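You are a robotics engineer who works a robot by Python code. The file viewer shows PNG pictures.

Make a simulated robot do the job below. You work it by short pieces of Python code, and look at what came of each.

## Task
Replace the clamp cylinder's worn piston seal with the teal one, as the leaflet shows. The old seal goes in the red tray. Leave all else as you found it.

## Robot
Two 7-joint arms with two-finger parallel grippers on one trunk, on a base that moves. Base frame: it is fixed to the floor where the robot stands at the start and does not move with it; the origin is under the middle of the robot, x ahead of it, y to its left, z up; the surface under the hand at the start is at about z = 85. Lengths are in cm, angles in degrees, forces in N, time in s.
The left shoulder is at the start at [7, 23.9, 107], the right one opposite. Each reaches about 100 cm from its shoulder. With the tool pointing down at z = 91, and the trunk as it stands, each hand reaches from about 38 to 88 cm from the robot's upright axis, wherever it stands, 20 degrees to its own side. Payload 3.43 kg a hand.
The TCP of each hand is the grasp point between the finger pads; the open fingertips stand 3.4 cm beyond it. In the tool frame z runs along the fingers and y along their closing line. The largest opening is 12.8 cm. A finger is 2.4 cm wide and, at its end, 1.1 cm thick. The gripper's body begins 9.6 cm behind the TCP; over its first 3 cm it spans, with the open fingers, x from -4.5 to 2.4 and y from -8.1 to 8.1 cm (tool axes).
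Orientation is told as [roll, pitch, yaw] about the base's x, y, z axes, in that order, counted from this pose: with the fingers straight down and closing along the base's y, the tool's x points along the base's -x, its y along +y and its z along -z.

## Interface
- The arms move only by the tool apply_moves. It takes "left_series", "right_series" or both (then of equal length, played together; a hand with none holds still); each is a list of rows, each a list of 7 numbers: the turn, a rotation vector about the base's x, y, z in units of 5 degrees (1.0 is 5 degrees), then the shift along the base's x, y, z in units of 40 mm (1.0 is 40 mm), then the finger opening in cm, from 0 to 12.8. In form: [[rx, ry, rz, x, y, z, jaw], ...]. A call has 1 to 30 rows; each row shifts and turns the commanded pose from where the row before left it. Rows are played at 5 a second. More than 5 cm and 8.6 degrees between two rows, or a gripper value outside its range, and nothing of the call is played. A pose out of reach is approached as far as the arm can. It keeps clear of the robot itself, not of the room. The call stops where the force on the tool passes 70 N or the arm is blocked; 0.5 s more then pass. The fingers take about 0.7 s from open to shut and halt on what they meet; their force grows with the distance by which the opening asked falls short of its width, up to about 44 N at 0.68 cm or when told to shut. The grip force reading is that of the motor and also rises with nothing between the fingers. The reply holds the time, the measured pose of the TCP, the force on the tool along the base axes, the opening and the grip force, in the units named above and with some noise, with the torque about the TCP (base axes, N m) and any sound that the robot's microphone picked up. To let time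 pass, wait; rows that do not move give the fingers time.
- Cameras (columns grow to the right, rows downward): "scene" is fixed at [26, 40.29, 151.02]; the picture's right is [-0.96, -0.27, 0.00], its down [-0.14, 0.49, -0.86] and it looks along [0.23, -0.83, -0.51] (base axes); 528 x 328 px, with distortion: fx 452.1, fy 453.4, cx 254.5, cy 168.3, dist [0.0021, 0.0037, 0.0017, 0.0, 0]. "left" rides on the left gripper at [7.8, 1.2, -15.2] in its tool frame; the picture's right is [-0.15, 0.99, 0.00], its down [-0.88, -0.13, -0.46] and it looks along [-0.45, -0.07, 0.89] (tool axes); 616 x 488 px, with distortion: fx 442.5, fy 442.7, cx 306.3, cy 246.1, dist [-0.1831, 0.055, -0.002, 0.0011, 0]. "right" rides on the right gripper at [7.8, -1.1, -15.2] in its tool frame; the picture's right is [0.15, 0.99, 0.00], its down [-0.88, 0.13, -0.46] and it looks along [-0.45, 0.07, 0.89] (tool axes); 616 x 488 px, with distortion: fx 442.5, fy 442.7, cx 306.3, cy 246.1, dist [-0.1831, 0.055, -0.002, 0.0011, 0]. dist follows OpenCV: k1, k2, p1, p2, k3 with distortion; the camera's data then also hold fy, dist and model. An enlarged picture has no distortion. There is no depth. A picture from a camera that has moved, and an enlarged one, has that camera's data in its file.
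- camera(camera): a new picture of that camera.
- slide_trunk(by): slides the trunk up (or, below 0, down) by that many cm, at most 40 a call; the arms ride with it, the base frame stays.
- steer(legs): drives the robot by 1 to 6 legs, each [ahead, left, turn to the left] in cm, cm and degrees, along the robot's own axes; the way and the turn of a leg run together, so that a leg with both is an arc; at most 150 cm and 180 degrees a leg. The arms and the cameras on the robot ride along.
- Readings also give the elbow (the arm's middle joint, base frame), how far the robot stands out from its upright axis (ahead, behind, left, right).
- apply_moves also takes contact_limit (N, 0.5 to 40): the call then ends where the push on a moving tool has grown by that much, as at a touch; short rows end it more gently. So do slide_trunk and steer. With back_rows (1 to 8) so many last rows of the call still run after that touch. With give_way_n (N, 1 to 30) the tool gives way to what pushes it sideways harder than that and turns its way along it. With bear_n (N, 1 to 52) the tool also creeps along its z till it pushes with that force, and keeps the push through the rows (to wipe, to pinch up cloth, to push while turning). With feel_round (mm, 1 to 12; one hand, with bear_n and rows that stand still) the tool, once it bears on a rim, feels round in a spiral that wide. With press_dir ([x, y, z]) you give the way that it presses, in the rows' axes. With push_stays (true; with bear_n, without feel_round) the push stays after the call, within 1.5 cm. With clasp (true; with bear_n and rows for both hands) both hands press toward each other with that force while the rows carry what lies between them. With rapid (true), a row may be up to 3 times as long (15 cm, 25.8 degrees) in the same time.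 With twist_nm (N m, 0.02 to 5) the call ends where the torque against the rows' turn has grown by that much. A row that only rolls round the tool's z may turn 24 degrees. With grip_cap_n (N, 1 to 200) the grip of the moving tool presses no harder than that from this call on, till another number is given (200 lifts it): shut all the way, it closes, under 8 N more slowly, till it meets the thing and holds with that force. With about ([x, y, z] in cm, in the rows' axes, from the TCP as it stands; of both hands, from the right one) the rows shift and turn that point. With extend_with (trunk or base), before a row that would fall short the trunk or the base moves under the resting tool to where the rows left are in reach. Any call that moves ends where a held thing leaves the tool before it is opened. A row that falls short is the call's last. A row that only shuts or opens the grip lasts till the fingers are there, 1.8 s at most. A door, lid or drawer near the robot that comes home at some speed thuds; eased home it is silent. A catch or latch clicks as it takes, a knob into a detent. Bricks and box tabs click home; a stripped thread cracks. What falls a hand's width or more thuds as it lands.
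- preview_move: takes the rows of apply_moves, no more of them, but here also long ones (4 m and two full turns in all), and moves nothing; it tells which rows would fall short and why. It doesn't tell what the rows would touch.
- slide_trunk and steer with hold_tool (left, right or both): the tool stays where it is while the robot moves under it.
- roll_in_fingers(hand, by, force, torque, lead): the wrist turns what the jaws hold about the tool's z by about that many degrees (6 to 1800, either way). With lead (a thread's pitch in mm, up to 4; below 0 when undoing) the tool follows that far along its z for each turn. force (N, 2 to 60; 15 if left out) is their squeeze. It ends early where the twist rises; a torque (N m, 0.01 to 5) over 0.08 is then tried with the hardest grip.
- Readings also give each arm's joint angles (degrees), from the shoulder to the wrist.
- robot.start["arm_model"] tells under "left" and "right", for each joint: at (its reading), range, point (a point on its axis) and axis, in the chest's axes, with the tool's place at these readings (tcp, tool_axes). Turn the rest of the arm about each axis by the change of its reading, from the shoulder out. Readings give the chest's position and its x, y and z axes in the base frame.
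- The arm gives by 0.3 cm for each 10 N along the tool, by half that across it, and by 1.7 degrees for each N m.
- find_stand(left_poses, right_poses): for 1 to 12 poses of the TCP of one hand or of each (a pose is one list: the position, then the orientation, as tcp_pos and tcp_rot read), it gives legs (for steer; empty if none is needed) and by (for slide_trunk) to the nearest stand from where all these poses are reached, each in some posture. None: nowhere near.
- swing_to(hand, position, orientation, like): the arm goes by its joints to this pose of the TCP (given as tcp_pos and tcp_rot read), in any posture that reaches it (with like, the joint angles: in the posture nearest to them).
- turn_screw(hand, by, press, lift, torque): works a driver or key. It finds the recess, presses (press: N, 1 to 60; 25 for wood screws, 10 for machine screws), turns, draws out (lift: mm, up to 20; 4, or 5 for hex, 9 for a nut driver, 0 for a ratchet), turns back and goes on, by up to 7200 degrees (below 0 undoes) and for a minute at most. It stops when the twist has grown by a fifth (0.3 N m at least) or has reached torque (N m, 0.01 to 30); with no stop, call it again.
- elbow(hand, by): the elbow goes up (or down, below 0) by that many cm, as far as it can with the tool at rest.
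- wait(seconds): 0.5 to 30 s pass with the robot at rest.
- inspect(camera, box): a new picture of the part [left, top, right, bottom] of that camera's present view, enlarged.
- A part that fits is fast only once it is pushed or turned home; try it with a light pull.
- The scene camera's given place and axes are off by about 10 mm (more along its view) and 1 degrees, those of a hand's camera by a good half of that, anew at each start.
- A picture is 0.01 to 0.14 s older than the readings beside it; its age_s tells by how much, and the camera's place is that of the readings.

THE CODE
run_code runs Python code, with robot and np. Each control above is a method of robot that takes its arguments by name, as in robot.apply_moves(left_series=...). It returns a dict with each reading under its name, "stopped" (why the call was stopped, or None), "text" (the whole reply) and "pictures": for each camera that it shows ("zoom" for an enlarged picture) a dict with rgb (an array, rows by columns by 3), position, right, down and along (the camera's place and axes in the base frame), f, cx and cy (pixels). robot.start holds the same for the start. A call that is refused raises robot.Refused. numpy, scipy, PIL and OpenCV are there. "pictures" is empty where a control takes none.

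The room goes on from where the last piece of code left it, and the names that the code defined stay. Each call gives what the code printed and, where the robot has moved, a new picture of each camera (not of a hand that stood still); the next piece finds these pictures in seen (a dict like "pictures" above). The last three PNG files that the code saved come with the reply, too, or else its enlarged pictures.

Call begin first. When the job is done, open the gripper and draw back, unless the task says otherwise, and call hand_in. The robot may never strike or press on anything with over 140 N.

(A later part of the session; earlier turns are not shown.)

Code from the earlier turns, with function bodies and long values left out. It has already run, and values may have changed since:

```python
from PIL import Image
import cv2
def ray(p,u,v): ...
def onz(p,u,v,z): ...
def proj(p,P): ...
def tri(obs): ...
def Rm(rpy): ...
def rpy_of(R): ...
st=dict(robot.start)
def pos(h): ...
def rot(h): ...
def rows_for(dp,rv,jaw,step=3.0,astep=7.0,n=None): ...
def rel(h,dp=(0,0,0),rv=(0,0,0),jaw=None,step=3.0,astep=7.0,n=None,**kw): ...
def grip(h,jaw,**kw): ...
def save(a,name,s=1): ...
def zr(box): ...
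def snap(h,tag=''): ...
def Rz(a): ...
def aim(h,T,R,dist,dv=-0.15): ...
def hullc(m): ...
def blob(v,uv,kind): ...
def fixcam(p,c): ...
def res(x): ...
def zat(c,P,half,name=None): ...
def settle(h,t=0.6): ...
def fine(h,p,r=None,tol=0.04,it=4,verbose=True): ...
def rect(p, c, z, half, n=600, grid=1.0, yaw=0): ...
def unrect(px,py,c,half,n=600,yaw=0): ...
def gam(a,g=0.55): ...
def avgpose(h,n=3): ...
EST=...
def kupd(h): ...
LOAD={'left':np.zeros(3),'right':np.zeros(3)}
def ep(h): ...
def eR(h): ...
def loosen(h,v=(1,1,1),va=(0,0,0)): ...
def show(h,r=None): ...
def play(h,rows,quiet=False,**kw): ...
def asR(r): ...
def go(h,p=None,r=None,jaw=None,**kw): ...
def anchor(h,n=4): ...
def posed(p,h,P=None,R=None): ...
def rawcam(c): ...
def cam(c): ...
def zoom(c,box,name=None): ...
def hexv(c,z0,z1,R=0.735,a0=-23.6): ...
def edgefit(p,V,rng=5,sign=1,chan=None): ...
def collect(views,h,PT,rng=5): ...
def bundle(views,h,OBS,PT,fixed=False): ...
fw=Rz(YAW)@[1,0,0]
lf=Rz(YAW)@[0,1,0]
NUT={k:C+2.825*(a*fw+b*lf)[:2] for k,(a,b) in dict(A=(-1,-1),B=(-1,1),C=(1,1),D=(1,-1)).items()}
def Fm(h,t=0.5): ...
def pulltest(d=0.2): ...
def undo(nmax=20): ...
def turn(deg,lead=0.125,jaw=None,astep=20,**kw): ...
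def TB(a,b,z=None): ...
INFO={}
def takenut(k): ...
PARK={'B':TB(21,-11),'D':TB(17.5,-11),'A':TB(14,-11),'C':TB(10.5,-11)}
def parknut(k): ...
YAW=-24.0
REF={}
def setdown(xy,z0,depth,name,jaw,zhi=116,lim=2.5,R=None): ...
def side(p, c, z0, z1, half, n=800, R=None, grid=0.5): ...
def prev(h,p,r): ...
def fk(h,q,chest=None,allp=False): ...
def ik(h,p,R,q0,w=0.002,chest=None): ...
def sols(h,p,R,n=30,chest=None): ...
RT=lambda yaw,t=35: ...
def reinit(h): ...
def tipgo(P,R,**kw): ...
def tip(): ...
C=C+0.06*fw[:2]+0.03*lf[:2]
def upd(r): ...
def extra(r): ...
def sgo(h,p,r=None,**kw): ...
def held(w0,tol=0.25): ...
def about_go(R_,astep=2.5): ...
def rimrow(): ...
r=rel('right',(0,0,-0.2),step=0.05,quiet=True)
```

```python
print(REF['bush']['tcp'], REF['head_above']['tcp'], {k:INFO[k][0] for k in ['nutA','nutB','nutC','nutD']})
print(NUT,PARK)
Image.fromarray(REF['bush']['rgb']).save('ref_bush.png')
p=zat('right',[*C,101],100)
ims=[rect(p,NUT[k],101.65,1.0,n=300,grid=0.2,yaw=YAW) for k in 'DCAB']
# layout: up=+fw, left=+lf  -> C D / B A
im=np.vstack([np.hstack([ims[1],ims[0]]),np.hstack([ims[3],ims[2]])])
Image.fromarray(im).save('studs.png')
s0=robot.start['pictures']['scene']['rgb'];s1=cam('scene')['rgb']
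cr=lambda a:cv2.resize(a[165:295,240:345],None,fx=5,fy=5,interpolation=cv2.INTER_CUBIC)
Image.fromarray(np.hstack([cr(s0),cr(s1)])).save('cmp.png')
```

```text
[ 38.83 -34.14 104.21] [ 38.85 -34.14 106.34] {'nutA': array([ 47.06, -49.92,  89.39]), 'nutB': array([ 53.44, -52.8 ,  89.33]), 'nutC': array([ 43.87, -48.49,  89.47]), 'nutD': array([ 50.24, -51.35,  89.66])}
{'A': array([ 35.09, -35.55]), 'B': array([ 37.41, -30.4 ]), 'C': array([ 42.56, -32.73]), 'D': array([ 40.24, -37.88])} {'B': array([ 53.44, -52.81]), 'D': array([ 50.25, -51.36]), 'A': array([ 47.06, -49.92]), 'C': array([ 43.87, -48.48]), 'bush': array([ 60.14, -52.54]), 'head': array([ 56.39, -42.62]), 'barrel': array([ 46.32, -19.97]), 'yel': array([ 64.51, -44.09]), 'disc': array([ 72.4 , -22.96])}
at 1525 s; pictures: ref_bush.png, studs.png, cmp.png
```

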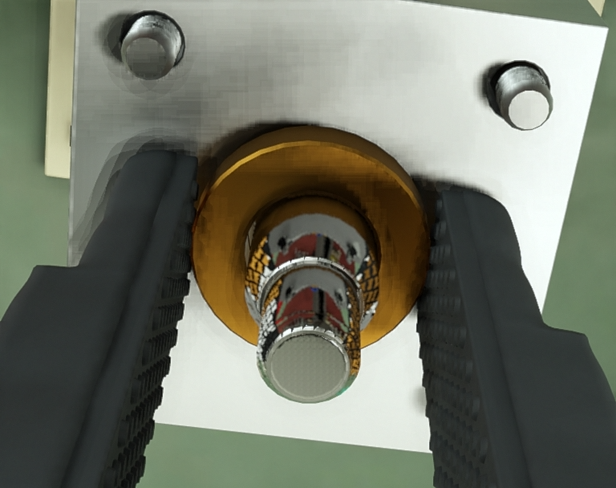

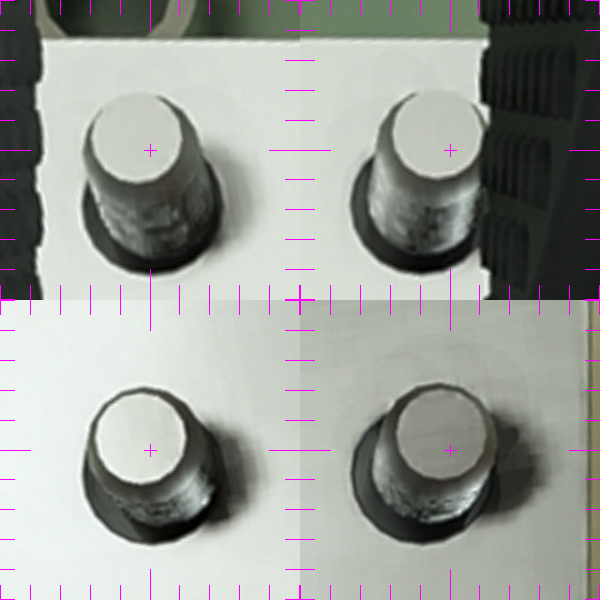

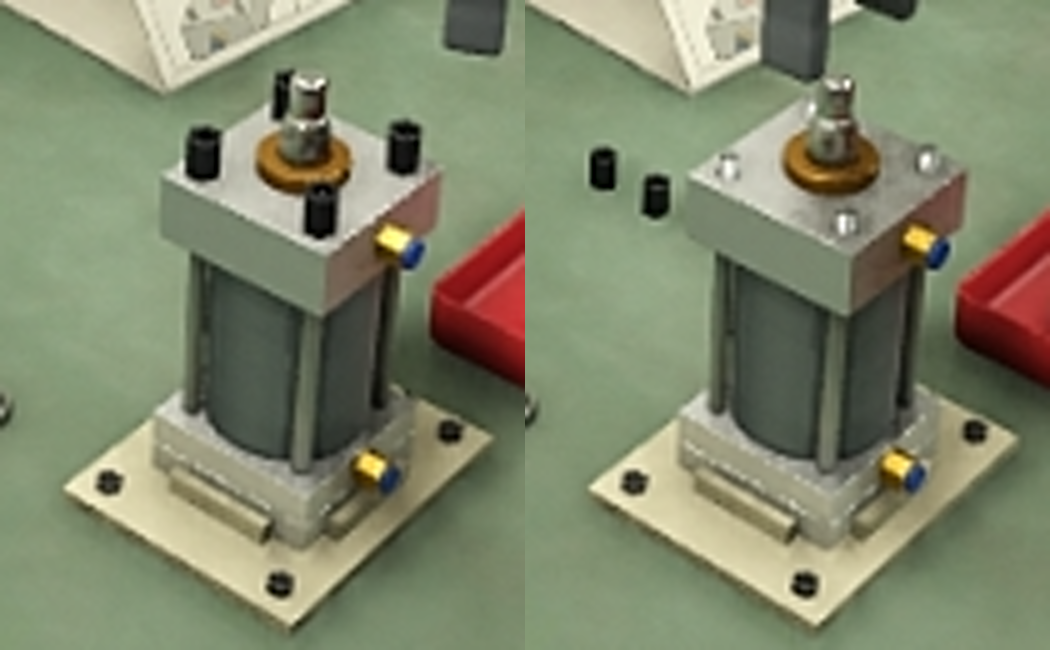

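```python
R0=Rm([0,0,YAW])
sgo('right',[*ep('right')[:2],113],R0,quiet=True)
sgo('right',[*PARK['B'],113],R0,jaw=2.6,quiet=True)
sgo('right',[*PARK['B'],94],R0,quiet=True,step=2);anchor('right',2)
sgo('right',[*PARK['B'],91.2],R0,quiet=True,step=1)
settle('right')
p=zat('right',[*PARK['B'],87],80,'n0.png')
Image.fromarray(rect(p,PARK['B'],87.0,1.5,grid=0.25,yaw=YAW)).save('n1.png')
```

```text
(re-anchor rot [  0.08  -0.12 -24.  ] )
R est [ 53.43 -52.82  93.97] [-0.12  0.05 -0.15] | p [ 53.51 -52.83  93.88] r [-0.1  0.1 -0.1] F [0.2, -0.8, 0.4] T [0.0, -0.01, 0.04] w 2.64 gf 0.0 
R est [ 53.45 -52.81  91.18] [ 0.  0. -0.] | p [ 53.54 -52.85  91.04] r [-0.1  0.1 -0.2] F [-0.8, -0.1, 0.9] T [0.01, 0.01, 0.02] w 2.64 gf 0.1
at 1533 s; pictures: scene, right, n0.png, n1.png
```

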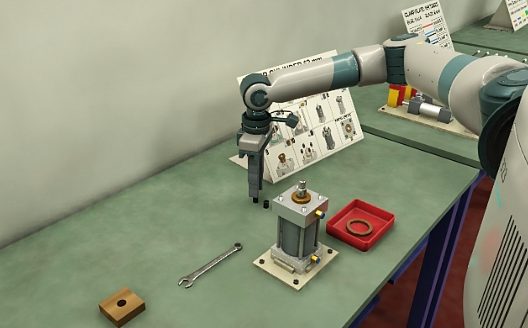

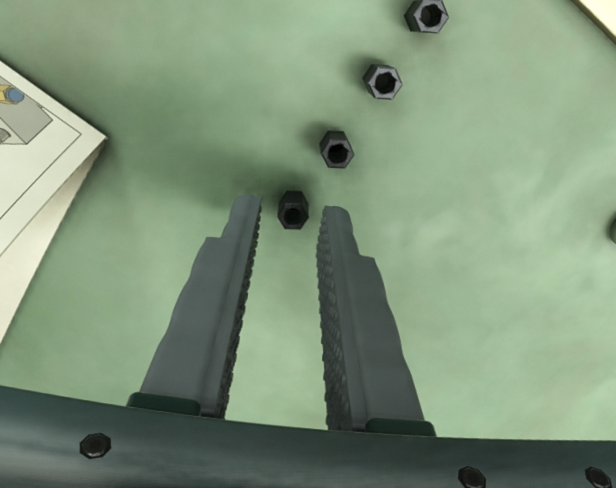

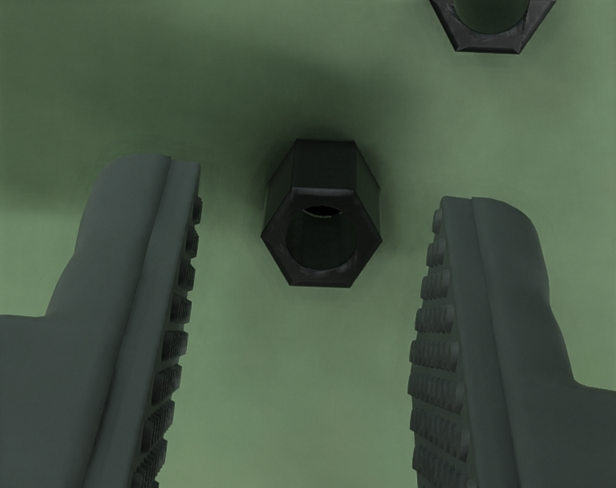

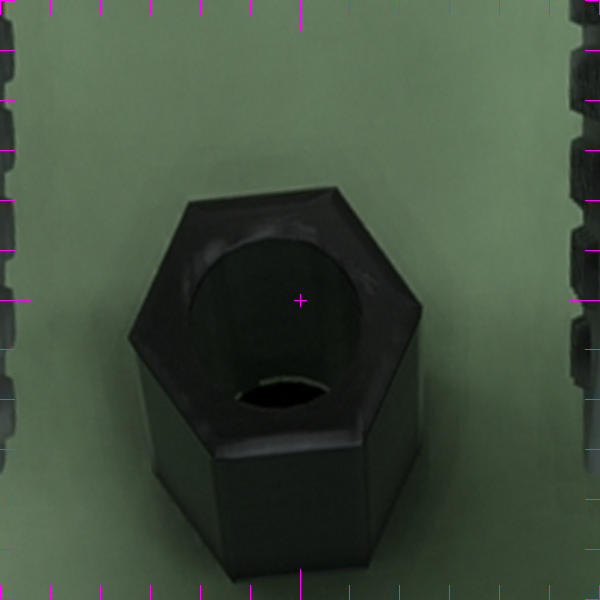

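```python
R0=np.diag([-1.,1.,-1.])
EST['right']['R']=Rm([-0.05,0.05,-0.12]);EST['right']['va']=np.array([0.02,0.02,0.02])
RY=Rm([0,0,YAW])
settle('right');print(rpy_of(eR('left')))
rel('right',(0,0,2),quiet=True)
sgo('right',[*PARK['B'],93.2],RY,quiet=True);anchor('right',4)
sgo('right',[*PARK['B'],91.2],RY,quiet=True,step=1)
settle('right')
p=zat('right',[*PARK['B'],87],80,'n0.png')
Image.fromarray(rect(p,PARK['B'],87.0,1.5,grid=0.25,yaw=YAW)).save('n1.png')
```

```text
R est [ 53.45 -52.81  91.18] [-0.05  0.05 -0.12] | p [ 53.54 -52.86  91.05] r [-0.1  0.1 -0.2] F [-0.2, 0.1, 0.3] T [0.01, -0.01, -0.04] w 2.64 gf 0.1 
[   0.    0. -114.]
R est [ 53.44 -52.81  93.14] [  0.03   0.1  -23.96] | p [ 53.44 -52.78  93.1 ] r [  0.   -0.1 -23.9] F [-1.1, 0.1, 0.5] T [0.02, 0.04, 0.04] w 2.64 gf 0.0 
R est [ 53.45 -52.8   91.2 ] [  0.   0. -24.] | p [ 53.57 -52.77  91.16] r [  0.1  -0.1 -23.9] F [-0.5, 0.3, 0.2] T [0.0, -0.02, 0.01] w 2.64 gf 0.0
at 1541 s; pictures: scene, right, n0.png, n1.png
```

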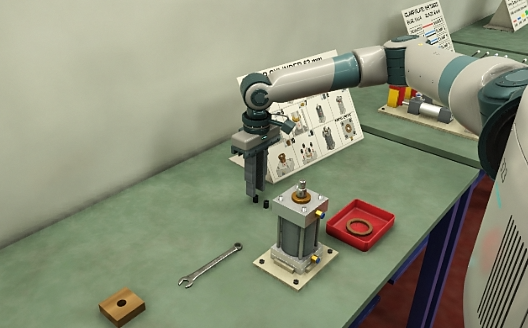

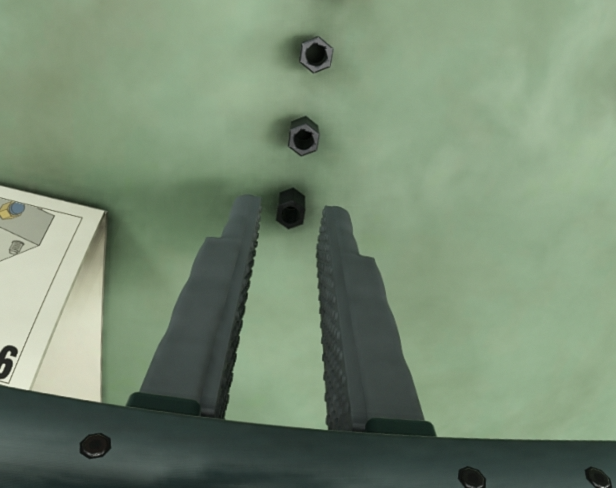

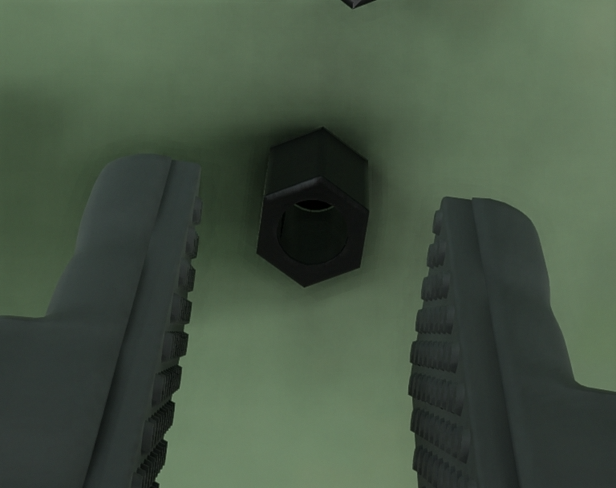

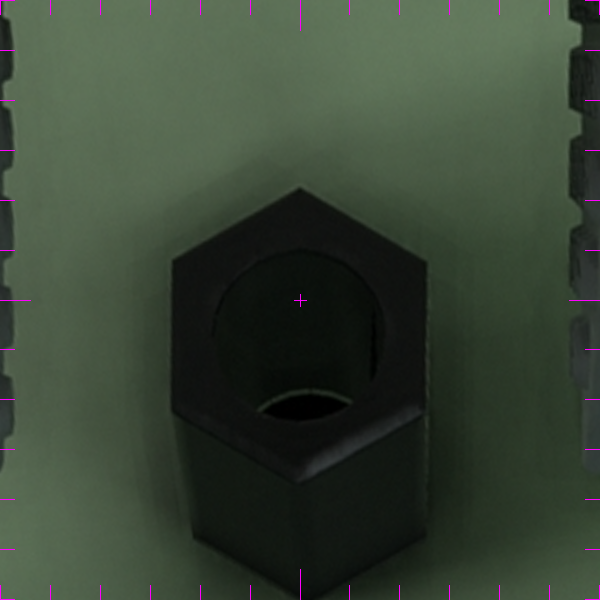

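```python
q=PARK['B']-0.17*fw[:2]
sgo('right',[*q,91.2],RY,quiet=True)
r=go('right',[*q,89.35],RY,step=0.3,contact_limit=4,quiet=True);assert not r['stopped']
grip('right',0,grip_cap_n=25);settle('right')
p=zat('right',[*q,87],70)
a=rect(p,ep('right'),87.0,1.5,grid=0.25,yaw=YAW)
rel('right',(0,0,3),step=1,grip_cap_n=200);settle('right')
p=zat('right',ep('right')-[0,0,2.35],70,'n0.png')
b=rect(p,ep('right'),ep('right')[2]-2.35,1.5,grid=0.25,yaw=YAW)
Image.fromarray(np.hstack([a,b])).save('n1.png')
```

```text
R est [ 53.28 -52.74  89.35] [  0.01   0.03 -23.99] | p [ 53.29 -52.82  89.37] r [  0.1   0.2 -23.9] F [0.6, -0.2, -0.3] T [-0.02, 0.01, -0.02] w 1.22 gf 23.3 
R est [ 53.28 -52.74  89.35] [  0.01   0.03 -23.99] | p [ 53.27 -52.82  89.34] r [  0.1   0.2 -23.9] F [0.5, -0.2, -0.5] T [0.03, 0.0, 0.01] w 1.22 gf 23.0 
R est [ 53.28 -52.74  92.35] [  0.01   0.03 -23.99] | p [ 53.3  -52.81  92.31] r [  0.1   0.2 -23.9] F [-0.1, -0.1, 0.3] T [-0.04, 0.0, 0.02] w 1.21 gf 43.9 
R est [ 53.28 -52.74  92.35] [  0.01   0.03 -23.99] | p [ 53.31 -52.81  92.34] r [  0.1   0.2 -23.9] F [0.2, -0.4, 0.0] T [0.0, 0.02, -0.02] w 1.21 gf 44.3
at 1546 s; pictures: scene, right, n0.png, n1.png
```

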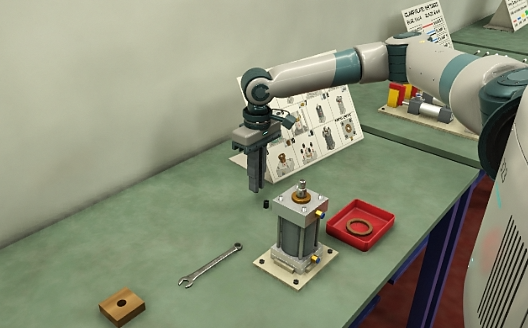

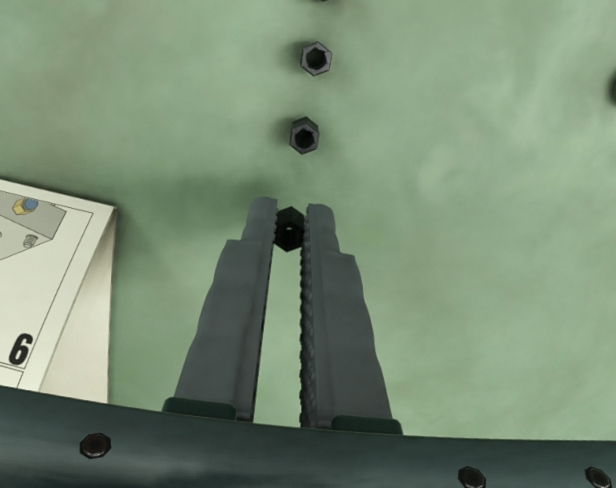

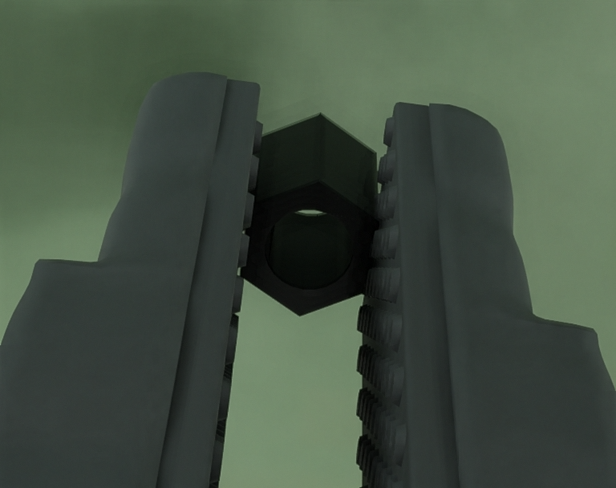

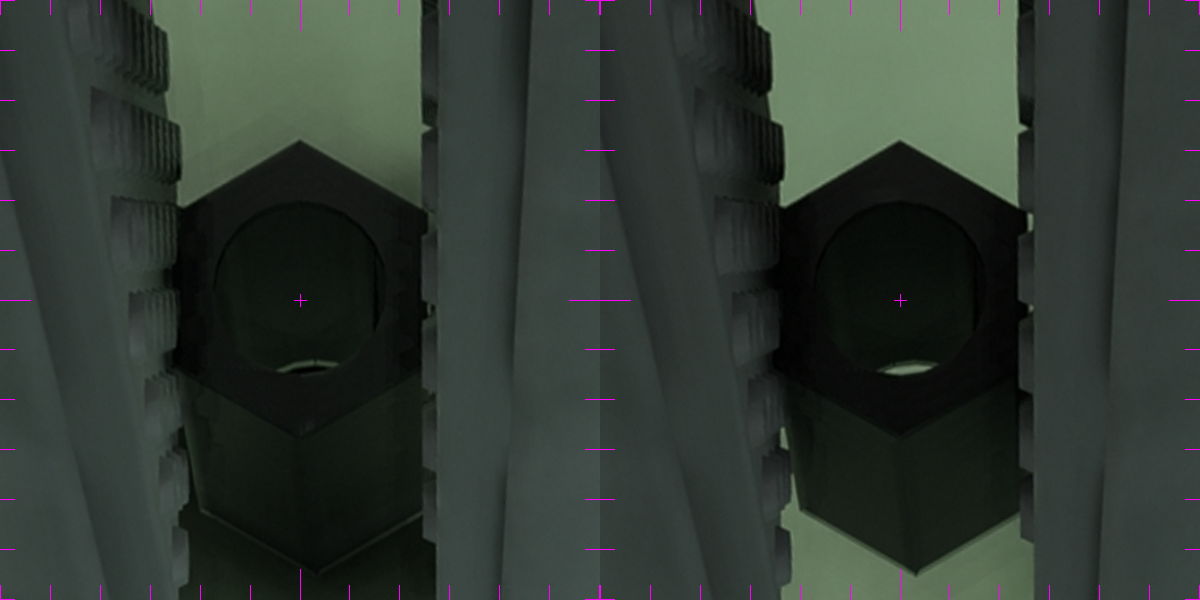

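```python
def tostud(k,off=(0,0)):
    sgo('right',[*ep('right')[:2],112.5],RY,quiet=True,step=2)
    q=NUT[k]+off[0]*fw[:2]+off[1]*lf[:2]
    sgo('right',[*q,112.5],RY,quiet=True,step=2)
    sgo('right',[*q,108],RY,quiet=True,step=1.5);anchor('right',2);held(1.21,0.1)
    look(k)
def look(k):
    settle('right')
    p=zat('right',[*ep('right')[:2],102.3],70)
    a=rect(p,ep('right'),101.65,1.5,grid=0.25,yaw=YAW)
    b=rect(p,ep('right'),100.65,1.5,grid=0.25,yaw=YAW)
    Image.fromarray(np.hstack([a,b])).save('n1.png')
    zat('scene',[*NUT[k],102],14,'n2.png')
tostud('B',(0.03,0.06))
```

```text
R est [ 37.47 -30.36 108.02] [  0.     0.   -23.97] | p [ 37.52 -30.47 108.13] r [  0.    0.  -23.8] F [-1.2, 0.3, -0.6] T [0.01, -0.04, -0.02] w 1.21 gf 44.1 
R est [ 37.47 -30.36 108.02] [  0.     0.   -23.97] | p [ 37.51 -30.46 108.12] r [  0.    0.  -23.8] F [-0.4, 0.8, 0.0] T [0.0, -0.01, 0.0] w 1.21 gf 44.4
at 1556 s; pictures: scene, right, n1.png, n2.png
```

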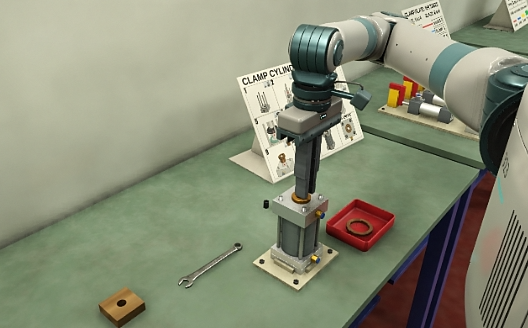

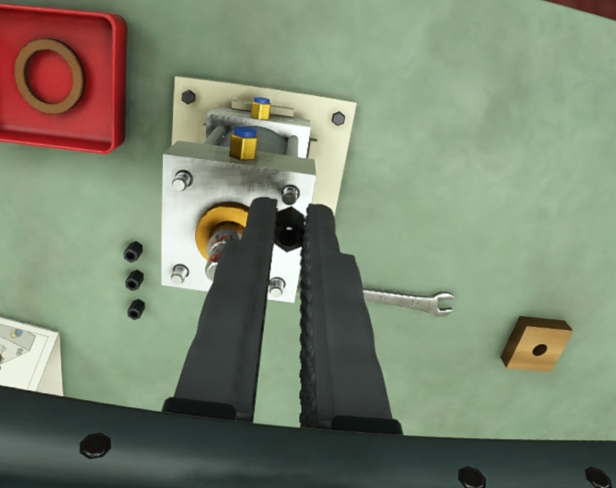

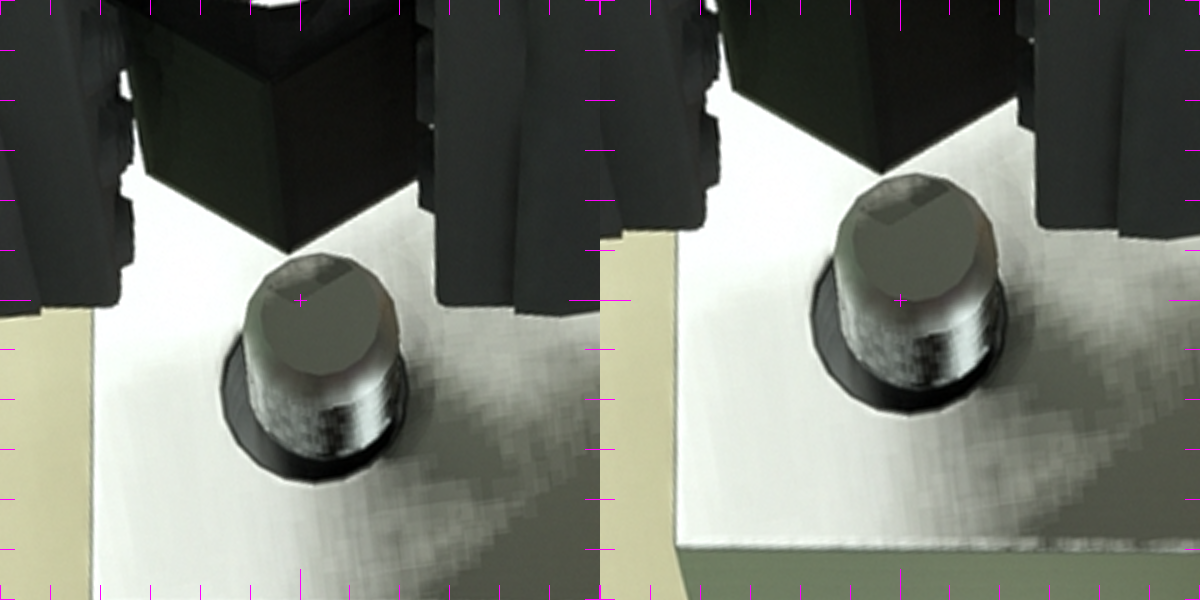

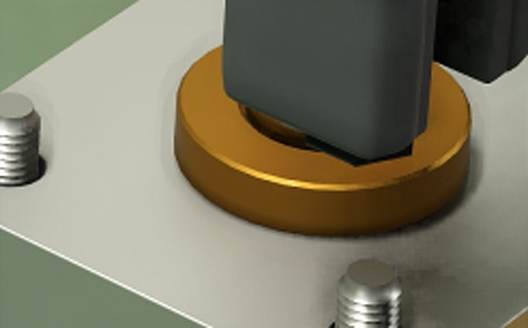

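```python
rel('right',-0.11*fw-0.10*lf,quiet=True)
go('right',[*ep('right')[:2],106.3],step=0.6,quiet=True)
look('B')
import shutil;shutil.copy('n1.png','n0.png')
r=rel('right',(0,0,-1.0),step=0.07,contact_limit=2.5)
print(Fm('right',1.0))
look('B')
```

```text
R est [ 37.35 -30.41 106.29] [  0.     0.   -23.97] | p [ 37.56 -30.47 106.17] r [  0.    0.  -23.8] F [-0.1, 0.1, -0.3] T [0.03, -0.03, 0.01] w 1.21 gf 43.8 
R est [ 37.37 -30.42 106.06] [  0.     0.   -23.97] | p [ 37.6  -30.52 106.06] r [  0.    0.1 -23.8] F [0.0, -0.3, 0.6] T [0.01, 0.0, -0.02] w 1.21 gf 44.2 STOP:stopped in row 9 (right hand): the force on the tool changed by as much as was asked; the commanded pose now l
(array([ 0.2, -0.4,  0.1]), array([-0.02, -0.02, -0.01]))
R est [ 37.37 -30.42 106.06] [  0.     0.   -23.97] | p [ 37.49 -30.44 106.09] r [  0.    0.  -23.8] F [0.3, 0.3, -0.7] T [-0.01, 0.0, -0.04] w 1.21 gf 43.5
at 1562 s; pictures: scene, right, n0.png, n1.png, n2.png
```

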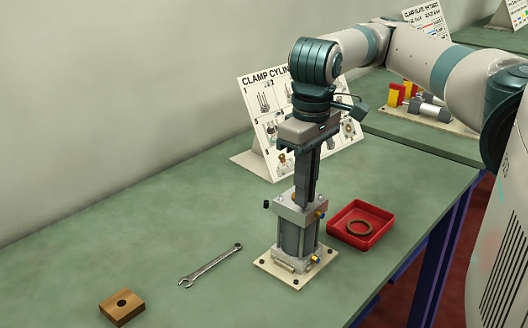

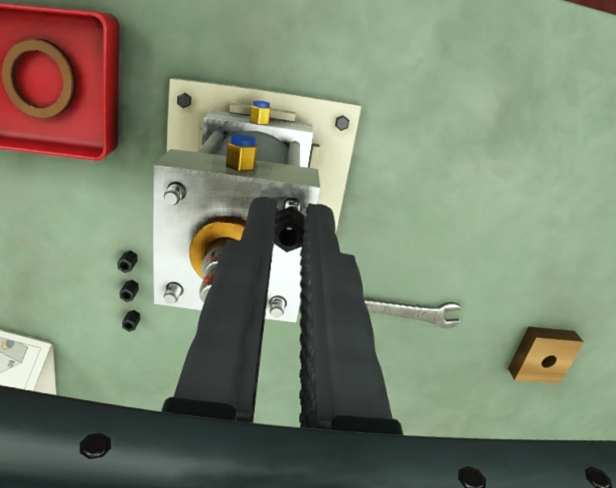

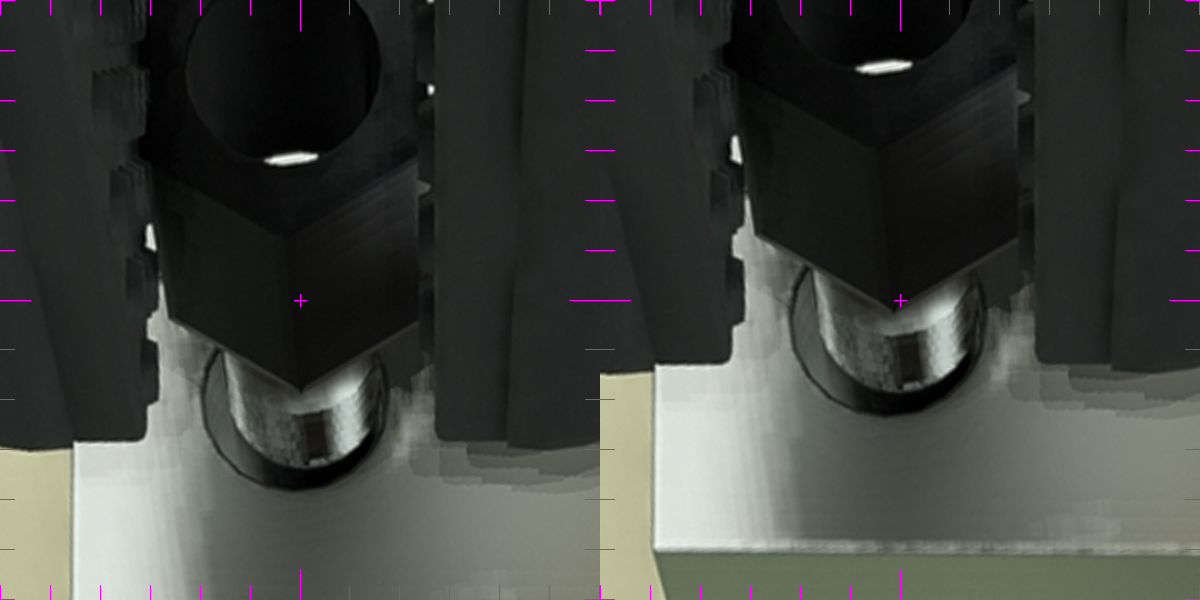

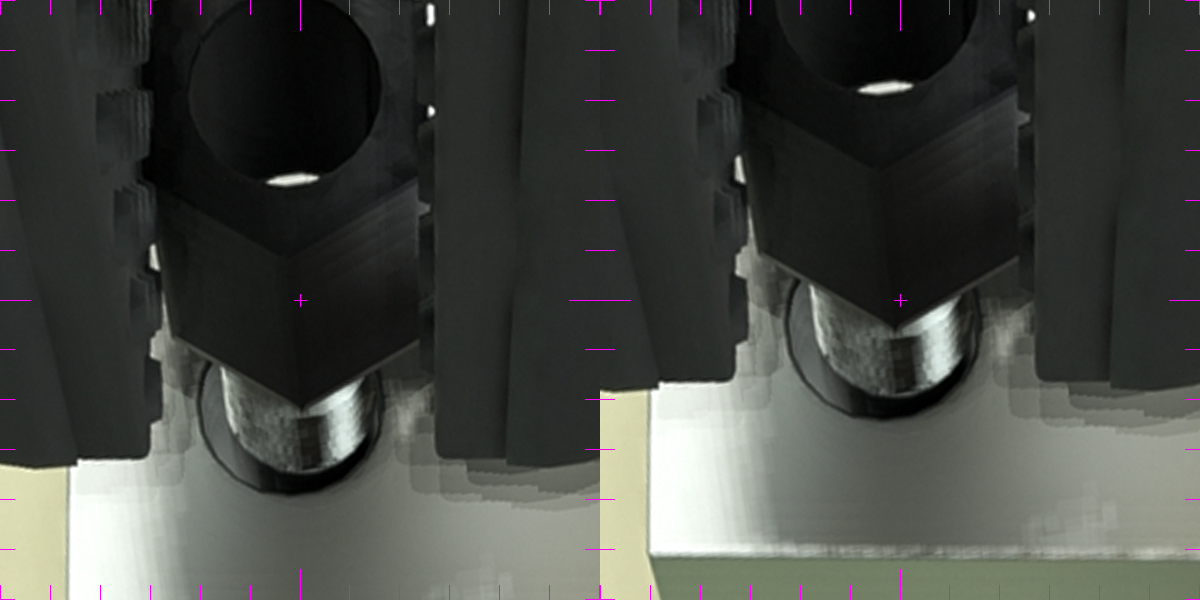

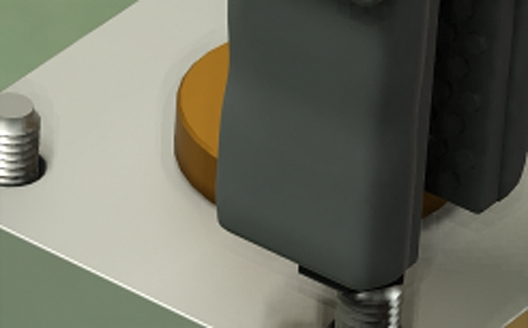

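```python
rel('right',(0,0,0.25),quiet=True)
rel('right',-0.15*fw,quiet=True)
look('B');shutil.copy('n1.png','n0.png')
r=rel('right',(0,0,-1.0),step=0.07,contact_limit=2.5)
print(Fm('right',1.0))
look('B')
```

```text
R est [ 37.26 -30.36 106.32] [  0.     0.   -23.97] | p [ 37.39 -30.42 106.23] r [  0.    0.  -23.8] F [0.4, 0.2, -0.9] T [0.03, -0.01, 0.0] w 1.21 gf 43.6 
R est [ 37.27 -30.36 106.02] [  0.     0.   -23.97] | p [ 37.45 -30.43 106.02] r [ -0.1   0.  -23.8] F [0.7, 0.3, 0.1] T [-0.01, 0.0, -0.01] w 1.21 gf 44.1 STOP:stopped in row 6 (right hand): the force on the tool changed by as much as was asked; the commanded pose now l
(array([-0.1,  0. , -0.3]), array([-0.02,  0.03,  0.03]))
R est [ 37.27 -30.36 106.02] [  0.     0.   -23.97] | p [ 37.44 -30.43 106.02] r [  0.    0.  -23.8] F [0.1, 0.8, 0.4] T [0.0, 0.01, -0.01] w 1.21 gf 44.0
at 1567 s; pictures: scene, n0.png, n1.png, n2.png
```

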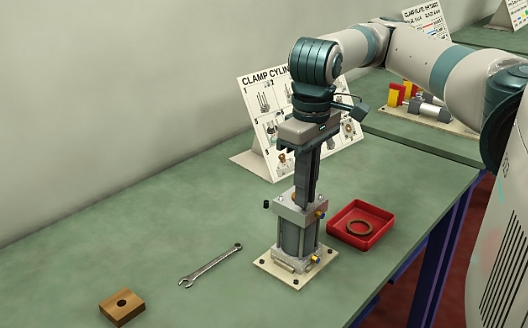

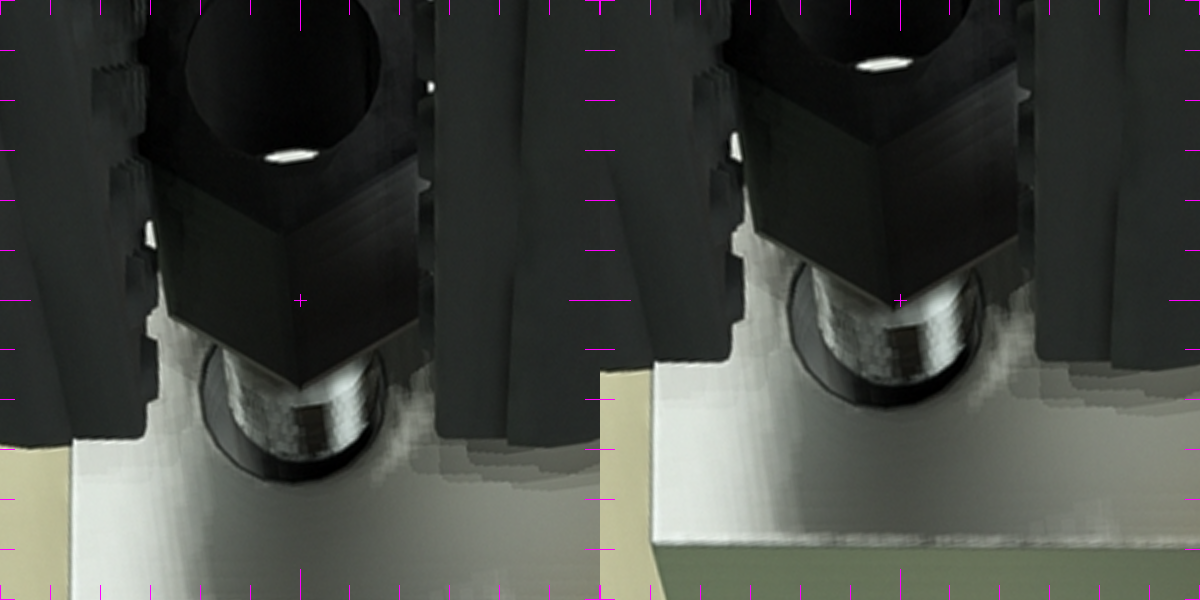

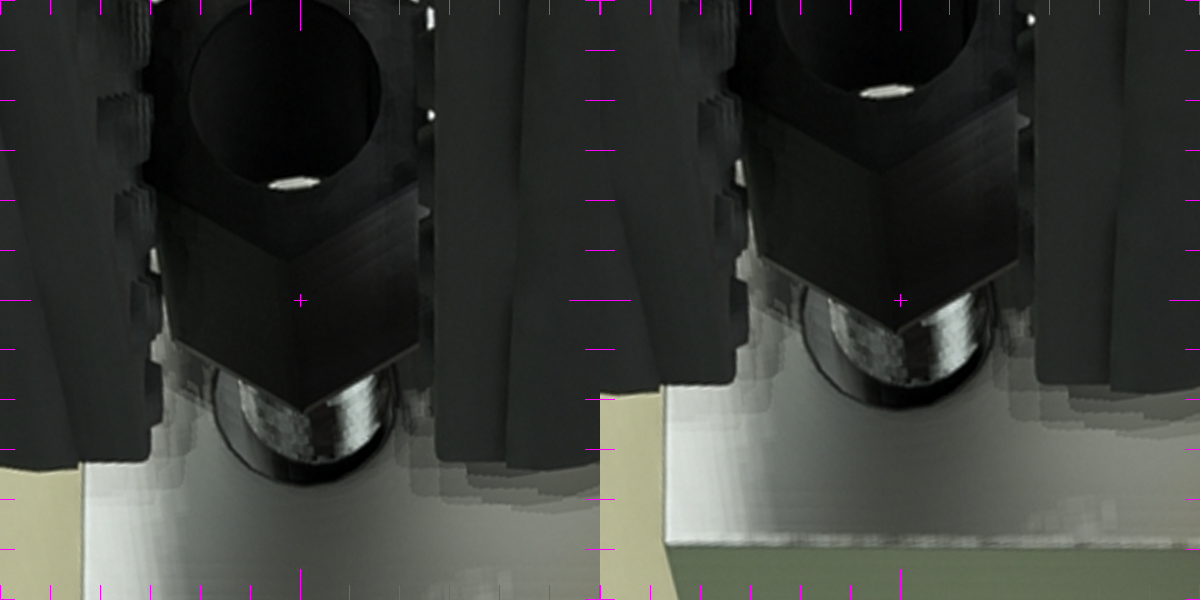

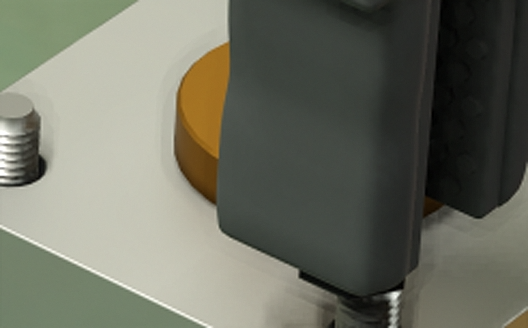

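```python
rel('right',(0,0,0.1),quiet=True)
rel('right',-0.10*fw-0.04*lf,quiet=True)
look('B');shutil.copy('n1.png','n0.png')
r=rel('right',(0,0,-0.8),step=0.07,contact_limit=4)
print(Fm('right',1.0))
look('B')
```

```text
R est [ 37.17 -30.36 106.11] [  0.     0.   -23.97] | p [ 37.44 -30.38 106.08] r [  0.    0.  -23.8] F [0.4, 0.3, 0.6] T [0.0, -0.01, 0.0] w 1.21 gf 44.2 
R est [ 37.19 -30.36 106.01] [ -0.03   0.06 -23.97] | p [ 37.45 -30.42 106.01] r [ -0.2   0.5 -23.9] F [-0.3, 0.1, 0.7] T [0.01, 0.0, 0.02] w 1.21 gf 43.9 STOP:stopped in row 5 (right hand): the force on the tool changed by as much as was asked; the commanded pose now l
(array([-0.2,  0.5,  0.6]), array([-0.03,  0.01,  0.03]))
R est [ 37.19 -30.36 106.01] [ -0.03   0.06 -23.97] | p [ 37.46 -30.42 106.01] r [ -0.2   0.4 -23.9] F [1.1, -0.3, 0.5] T [-0.02, 0.02, 0.02] w 1.21 gf 43.9
at 1572 s; pictures: scene, n0.png, n1.png, n2.png
```

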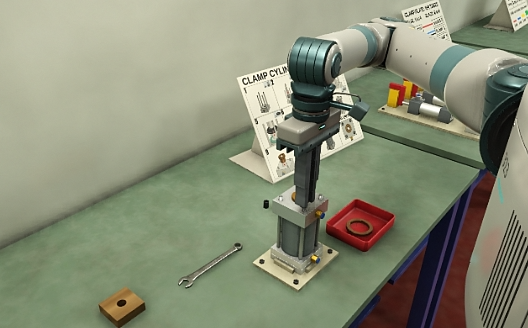

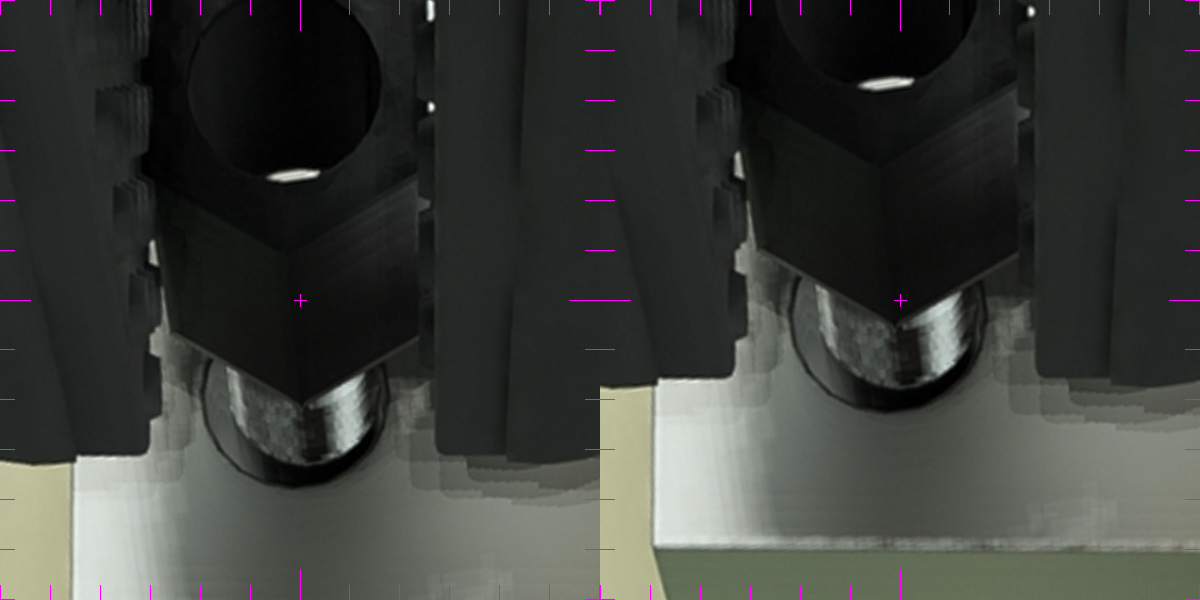

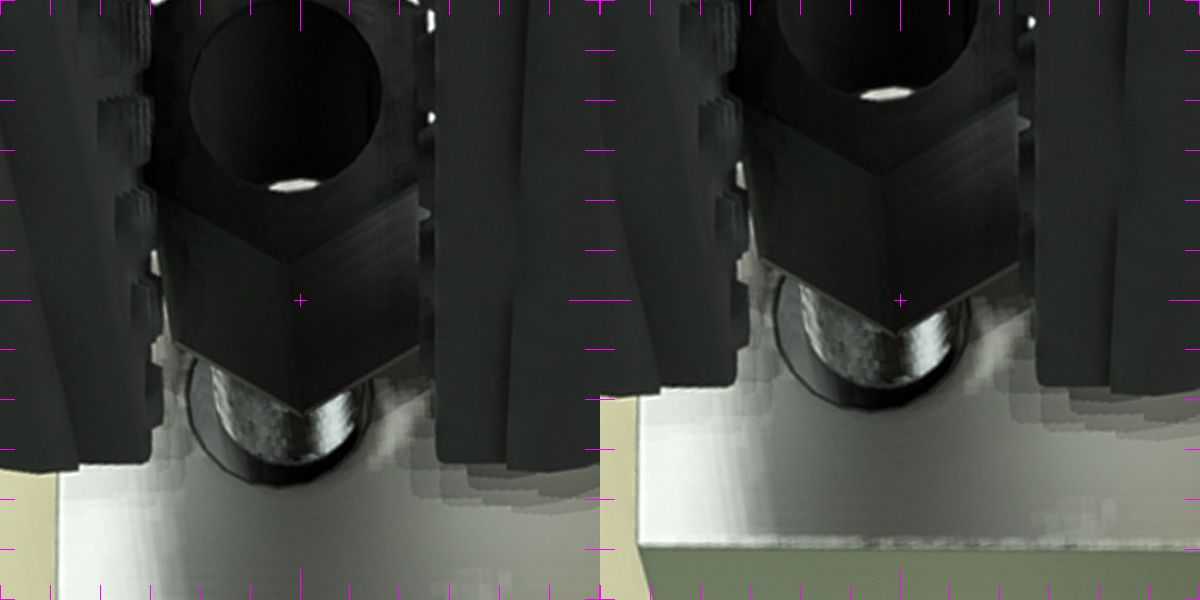

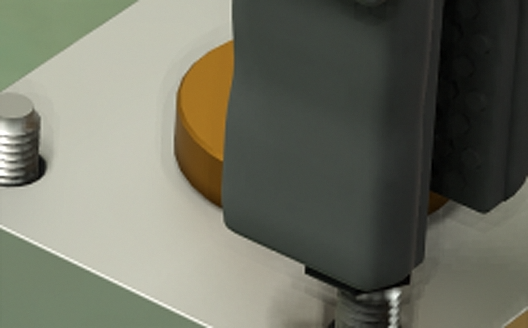

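```python
r=play('right',[[0,0,0,0,0,0,0]]*3,bear_n=5,feel_round=2.5)
print(r['text'])
print(Fm('right',1.0))
look('B')
```

```text
>> right hand out of reach, approached as far as the arm can: row 3 (row 3: joint 4 at its end (1 is at the shoulder); short by 0.0 cm and 0.0 degrees) | the right tool went since the first touch: [0.12, 0.09, 0.0]
R est [ 37.61 -30.35 105.94] [ -0.02   0.07 -23.97] | p [ 37.62 -30.32 106.07] r [  0.    0.1 -24.1] F [-0.1, 2.1, 4.4] T [0.09, 0.06, -0.01] w 1.21 gf 43.6 
time_s: 1588.7
left_tcp_pos: [60.01, 27.88, 115.83]
left_tcp_rot: [0.0, -0.2, -113.9]
left_contact_force: [-0.9, 0.8, 0.3]
left_mean force: [0.04, 0.0, 0.0]
left_torque: [0.01, 0.0, -0.02]
left_grip_width: 4.03
left_finger_force: 0.0
left_joint angles: [99.2, 47.1, -84.7, 101.0, -81.4, 100.3, 121.1]
left_elbow: [38.14, 53.1, 132.72]
right_tcp_pos: [37.62, -30.32, 106.07]
right_tcp_rot: [0.0, 0.1, -24.1]
right_contact_force: [-0.1, 2.1, 4.4]
right_mean force: [0.3, -0.05, 4.79]
right_torque: [0.09, 0.06, -0.01]
right_grip_width: 1.21
right_finger_force: 43.6
right_joint angles: [80.4, 67.0, -73.9, 144.3, 93.5, -97.2, 101.1]
right_elbow: [26.84, -62.06, 125.3]
right hand out of reach, approached as far as the arm can: row 3 (row 3: joint 4 at its end (1 is at the shoulder); short by 0.0 cm and 0.0 degrees)
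right joints allow a turn about the tool's z of: [70.0, -270.0]
the right tool went since the first touch: [0.12, 0.09, 0.0]
trunk travel left (down, up): [-75.7, 18.3]
robot x, y, heading: [-0.08, 0.15, -0.2]
stands out: [67.0, 29.9, 60.7, 69.3]
chest position: [0.34, 0.1, 127.7]
chest axes: [[1.0, 0.0001, -0.0031], [-0.0001, 1.0, -0.0001], [0.0031, 0.0001, 1.0]]
(array([0.6, 2. , 5.2]), array([ 0.05,  0.  , -0.03]))
R est [ 37.61 -30.35 105.94] [ -0.02   0.07 -23.97] | p [ 37.62 -30.35 106.07] r [  0.    0.  -24.2] F [0.3, 0.6, 5.0] T [0.07, 0.05, -0.02] w 1.21 gf 44.2
at 1590 s; pictures: scene, n1.png, n2.png
```

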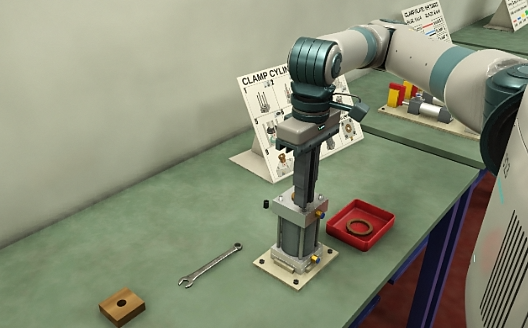

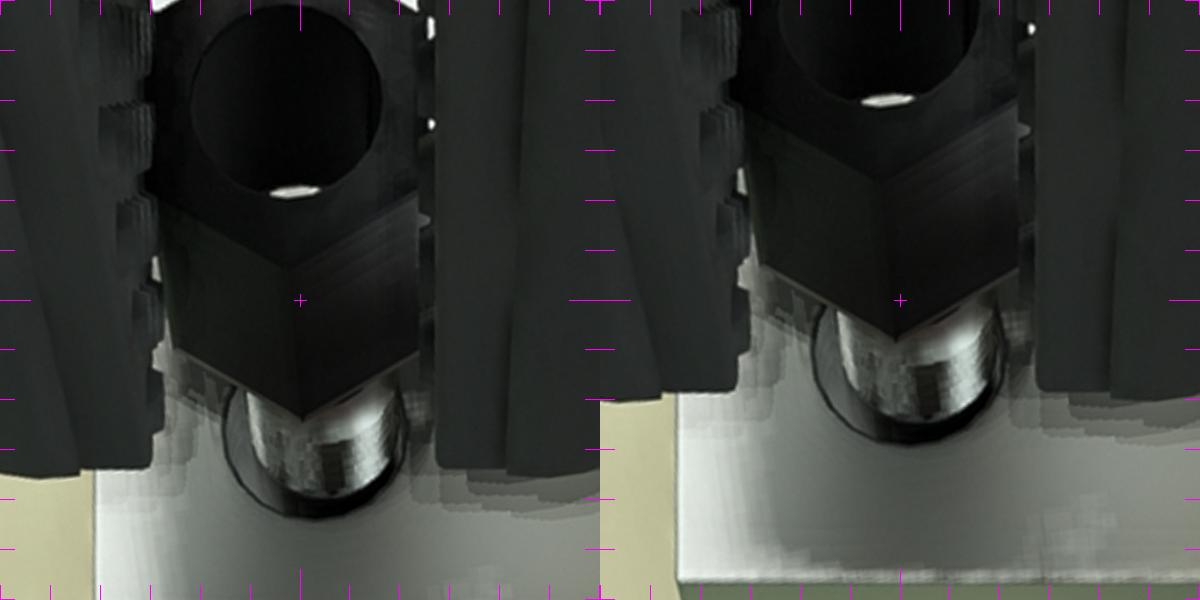

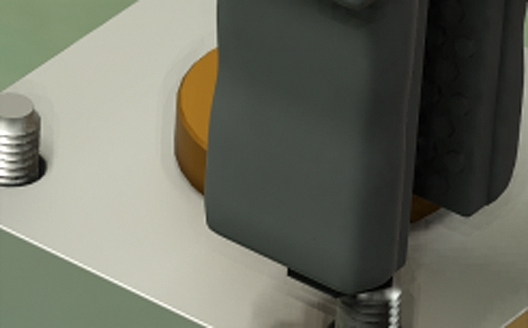

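```python
rel('right',(0.2,0,2.0),step=1);settle('right')
m=robot.start['arm_model']['right']
print(m.keys() if isinstance(m,dict) else type(m))
try:
    for j in m['joints']: print(j)
except Exception as e: print(m)
print(st['right_joint angles'] if 'right_joint angles' in st else [k for k in st])
```

```text
R est [ 37.88 -30.51 107.89] [ -0.03   0.05 -23.9 ] | p [ 37.92 -30.59 107.86] r [ -0.1  -0.1 -23.2] F [0.5, -0.5, -0.2] T [0.0, -0.04, -0.03] w 1.21 gf 43.7 
R est [ 37.88 -30.51 107.89] [ -0.03   0.05 -23.9 ] | p [ 37.93 -30.58 107.87] r [ -0.1  -0.1 -23.2] F [0.2, -0.4, 0.1] T [0.01, 0.0, 0.01] w 1.21 gf 43.8 
dict_keys(['at', 'range', 'point', 'axis', 'slides', 'tcp', 'tool_axes'])
{'at': [21.34, 128.95, -12.88, 122.83, 127.1, -80.98, 17.94], 'range': [[-66.0, 170.0], [-23.0, 147.0], [-147.0, 147.0], [2.0, 144.0], [-164.0, 164.0], [-115.0, 115.0], [-172.0, 172.0]], 'point': [[6.67, -16.11, 0.09], [6.67, -23.73, 0.1], [3.7, -33.71, 7.64], [-0.04, -57.45, 25.86], [11.17, -56.56, 26.18], [32.7, -49.61, 22.68], [32.73, -49.63, 17.18]], 'axis': [[0.0, -1.0, 0.002], [-0.9303, -0.0007, -0.3668], [-0.2306, -0.7766, 0.5863], [-0.0707, 0.6143, 0.7859], [0.9405, 0.3036, -0.1527], [0.3077, -0.9515, 0.0039], [0.0051, -0.0024, -1.0]], 'slides': [False, False, False, False, False, False, False], 'tcp': [32.82, -49.67, -0.92], 'tool_axes': [[-1.0, 0.0002, -0.0051], [0.0002, 1.0, -0.0024], [0.0051, -0.0024, -1.0]]}
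[82.6, 66.9, -72.3, 143.7, 96.9, -98.7, 100.1]
at 1592 s; pictures: scene, right
```

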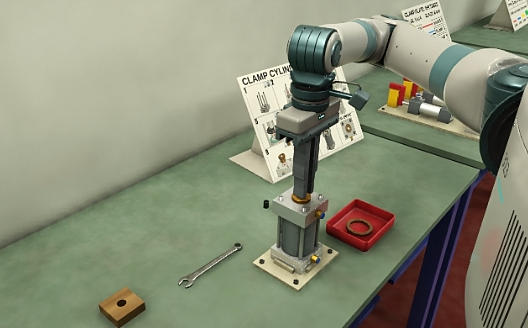

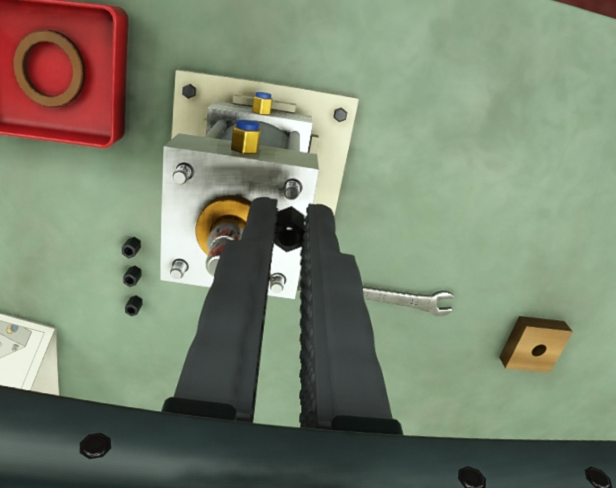

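```python
q0=np.array(st['right_joint angles']);cp=np.array(st['chest position'])
for d in [(0,0,0),(0,0,15),(0,0,-10),(0,0,-15),(-6,0,0),(-10,0,0)]:
    print(d)
    for k,P in [('A',[*NUT['A'],105]),('B',[*NUT['B'],105]),('C',[*NUT['C'],105]),('pk',[*PARK['D'],89.3])]:
        q,e=ik('right',np.array(P),RY,q0,chest=cp+np.array(d))
        print('  ',k,np.round(q),round(e,2))
```

```text
(0, 0, 0)
   A [ 74.  78. -70. 143.  94. -95.  89.] 0.79
   B [ 77.  67. -72. 143.  92. -97.  99.] 0.41
   C [ 79.  68. -75. 135.  90. -96.  91.] 0.0
   pk [ 66.  75. -84. 103.  80. -75.  53.] 0.0
(0, 0, 15)
   A [ 61.  76. -88. 140.  66. -79.  90.] 0.0
   B [ 62.  66. -86. 139.  66. -84.  98.] 0.0
   C [ 64.  66. -85. 130.  70. -83.  89.] 0.0
   pk [ 55.  66. -89.  90.  75. -59.  52.] 0.0
(0, 0, -10)
   A [  90.   76.  -66.  142.  110. -105.   93.] 0.0
   B [  91.   66.  -68.  141.  109. -104.  102.] 0.0
   C [  90.   66.  -68.  132.  104. -106.   92.] 0.0
   pk [ 74.  77. -79. 107.  86. -87.  53.] 0.0
(0, 0, -15)
   A [  96.   73.  -63.  139.  117. -110.   94.] 0.0
   B [  98.   64.  -65.  138.  116. -108.  103.] 0.0
   C [  95.   64.  -66.  129.  110. -110.   93.] 0.0
   pk [ 78.  78. -76. 107.  88. -93.  53.] 0.0
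(-6, 0, 0)
   A [ 78.  73. -75. 136.  91. -95.  86.] 0.0
   B [ 79.  63. -75. 134.  90. -97.  94.] 0.0
   C [ 80.  63. -75. 124.  89. -97.  85.] 0.0
   pk [ 68.  68. -82.  92.  81. -77.  49.] 0.0
(-10, 0, 0)
   A [ 79.  69. -75. 129.  90. -96.  83.] 0.0
   B [ 80.  61. -76. 127.  89. -97.  90.] 0.0
   C [ 80.  59. -76. 117.  88. -97.  81.] 0.0
   pk [ 69.  63. -82.  84.  82. -78.  45.] 0.0
at 1592 s; pictures: none, as the robot has not moved
```

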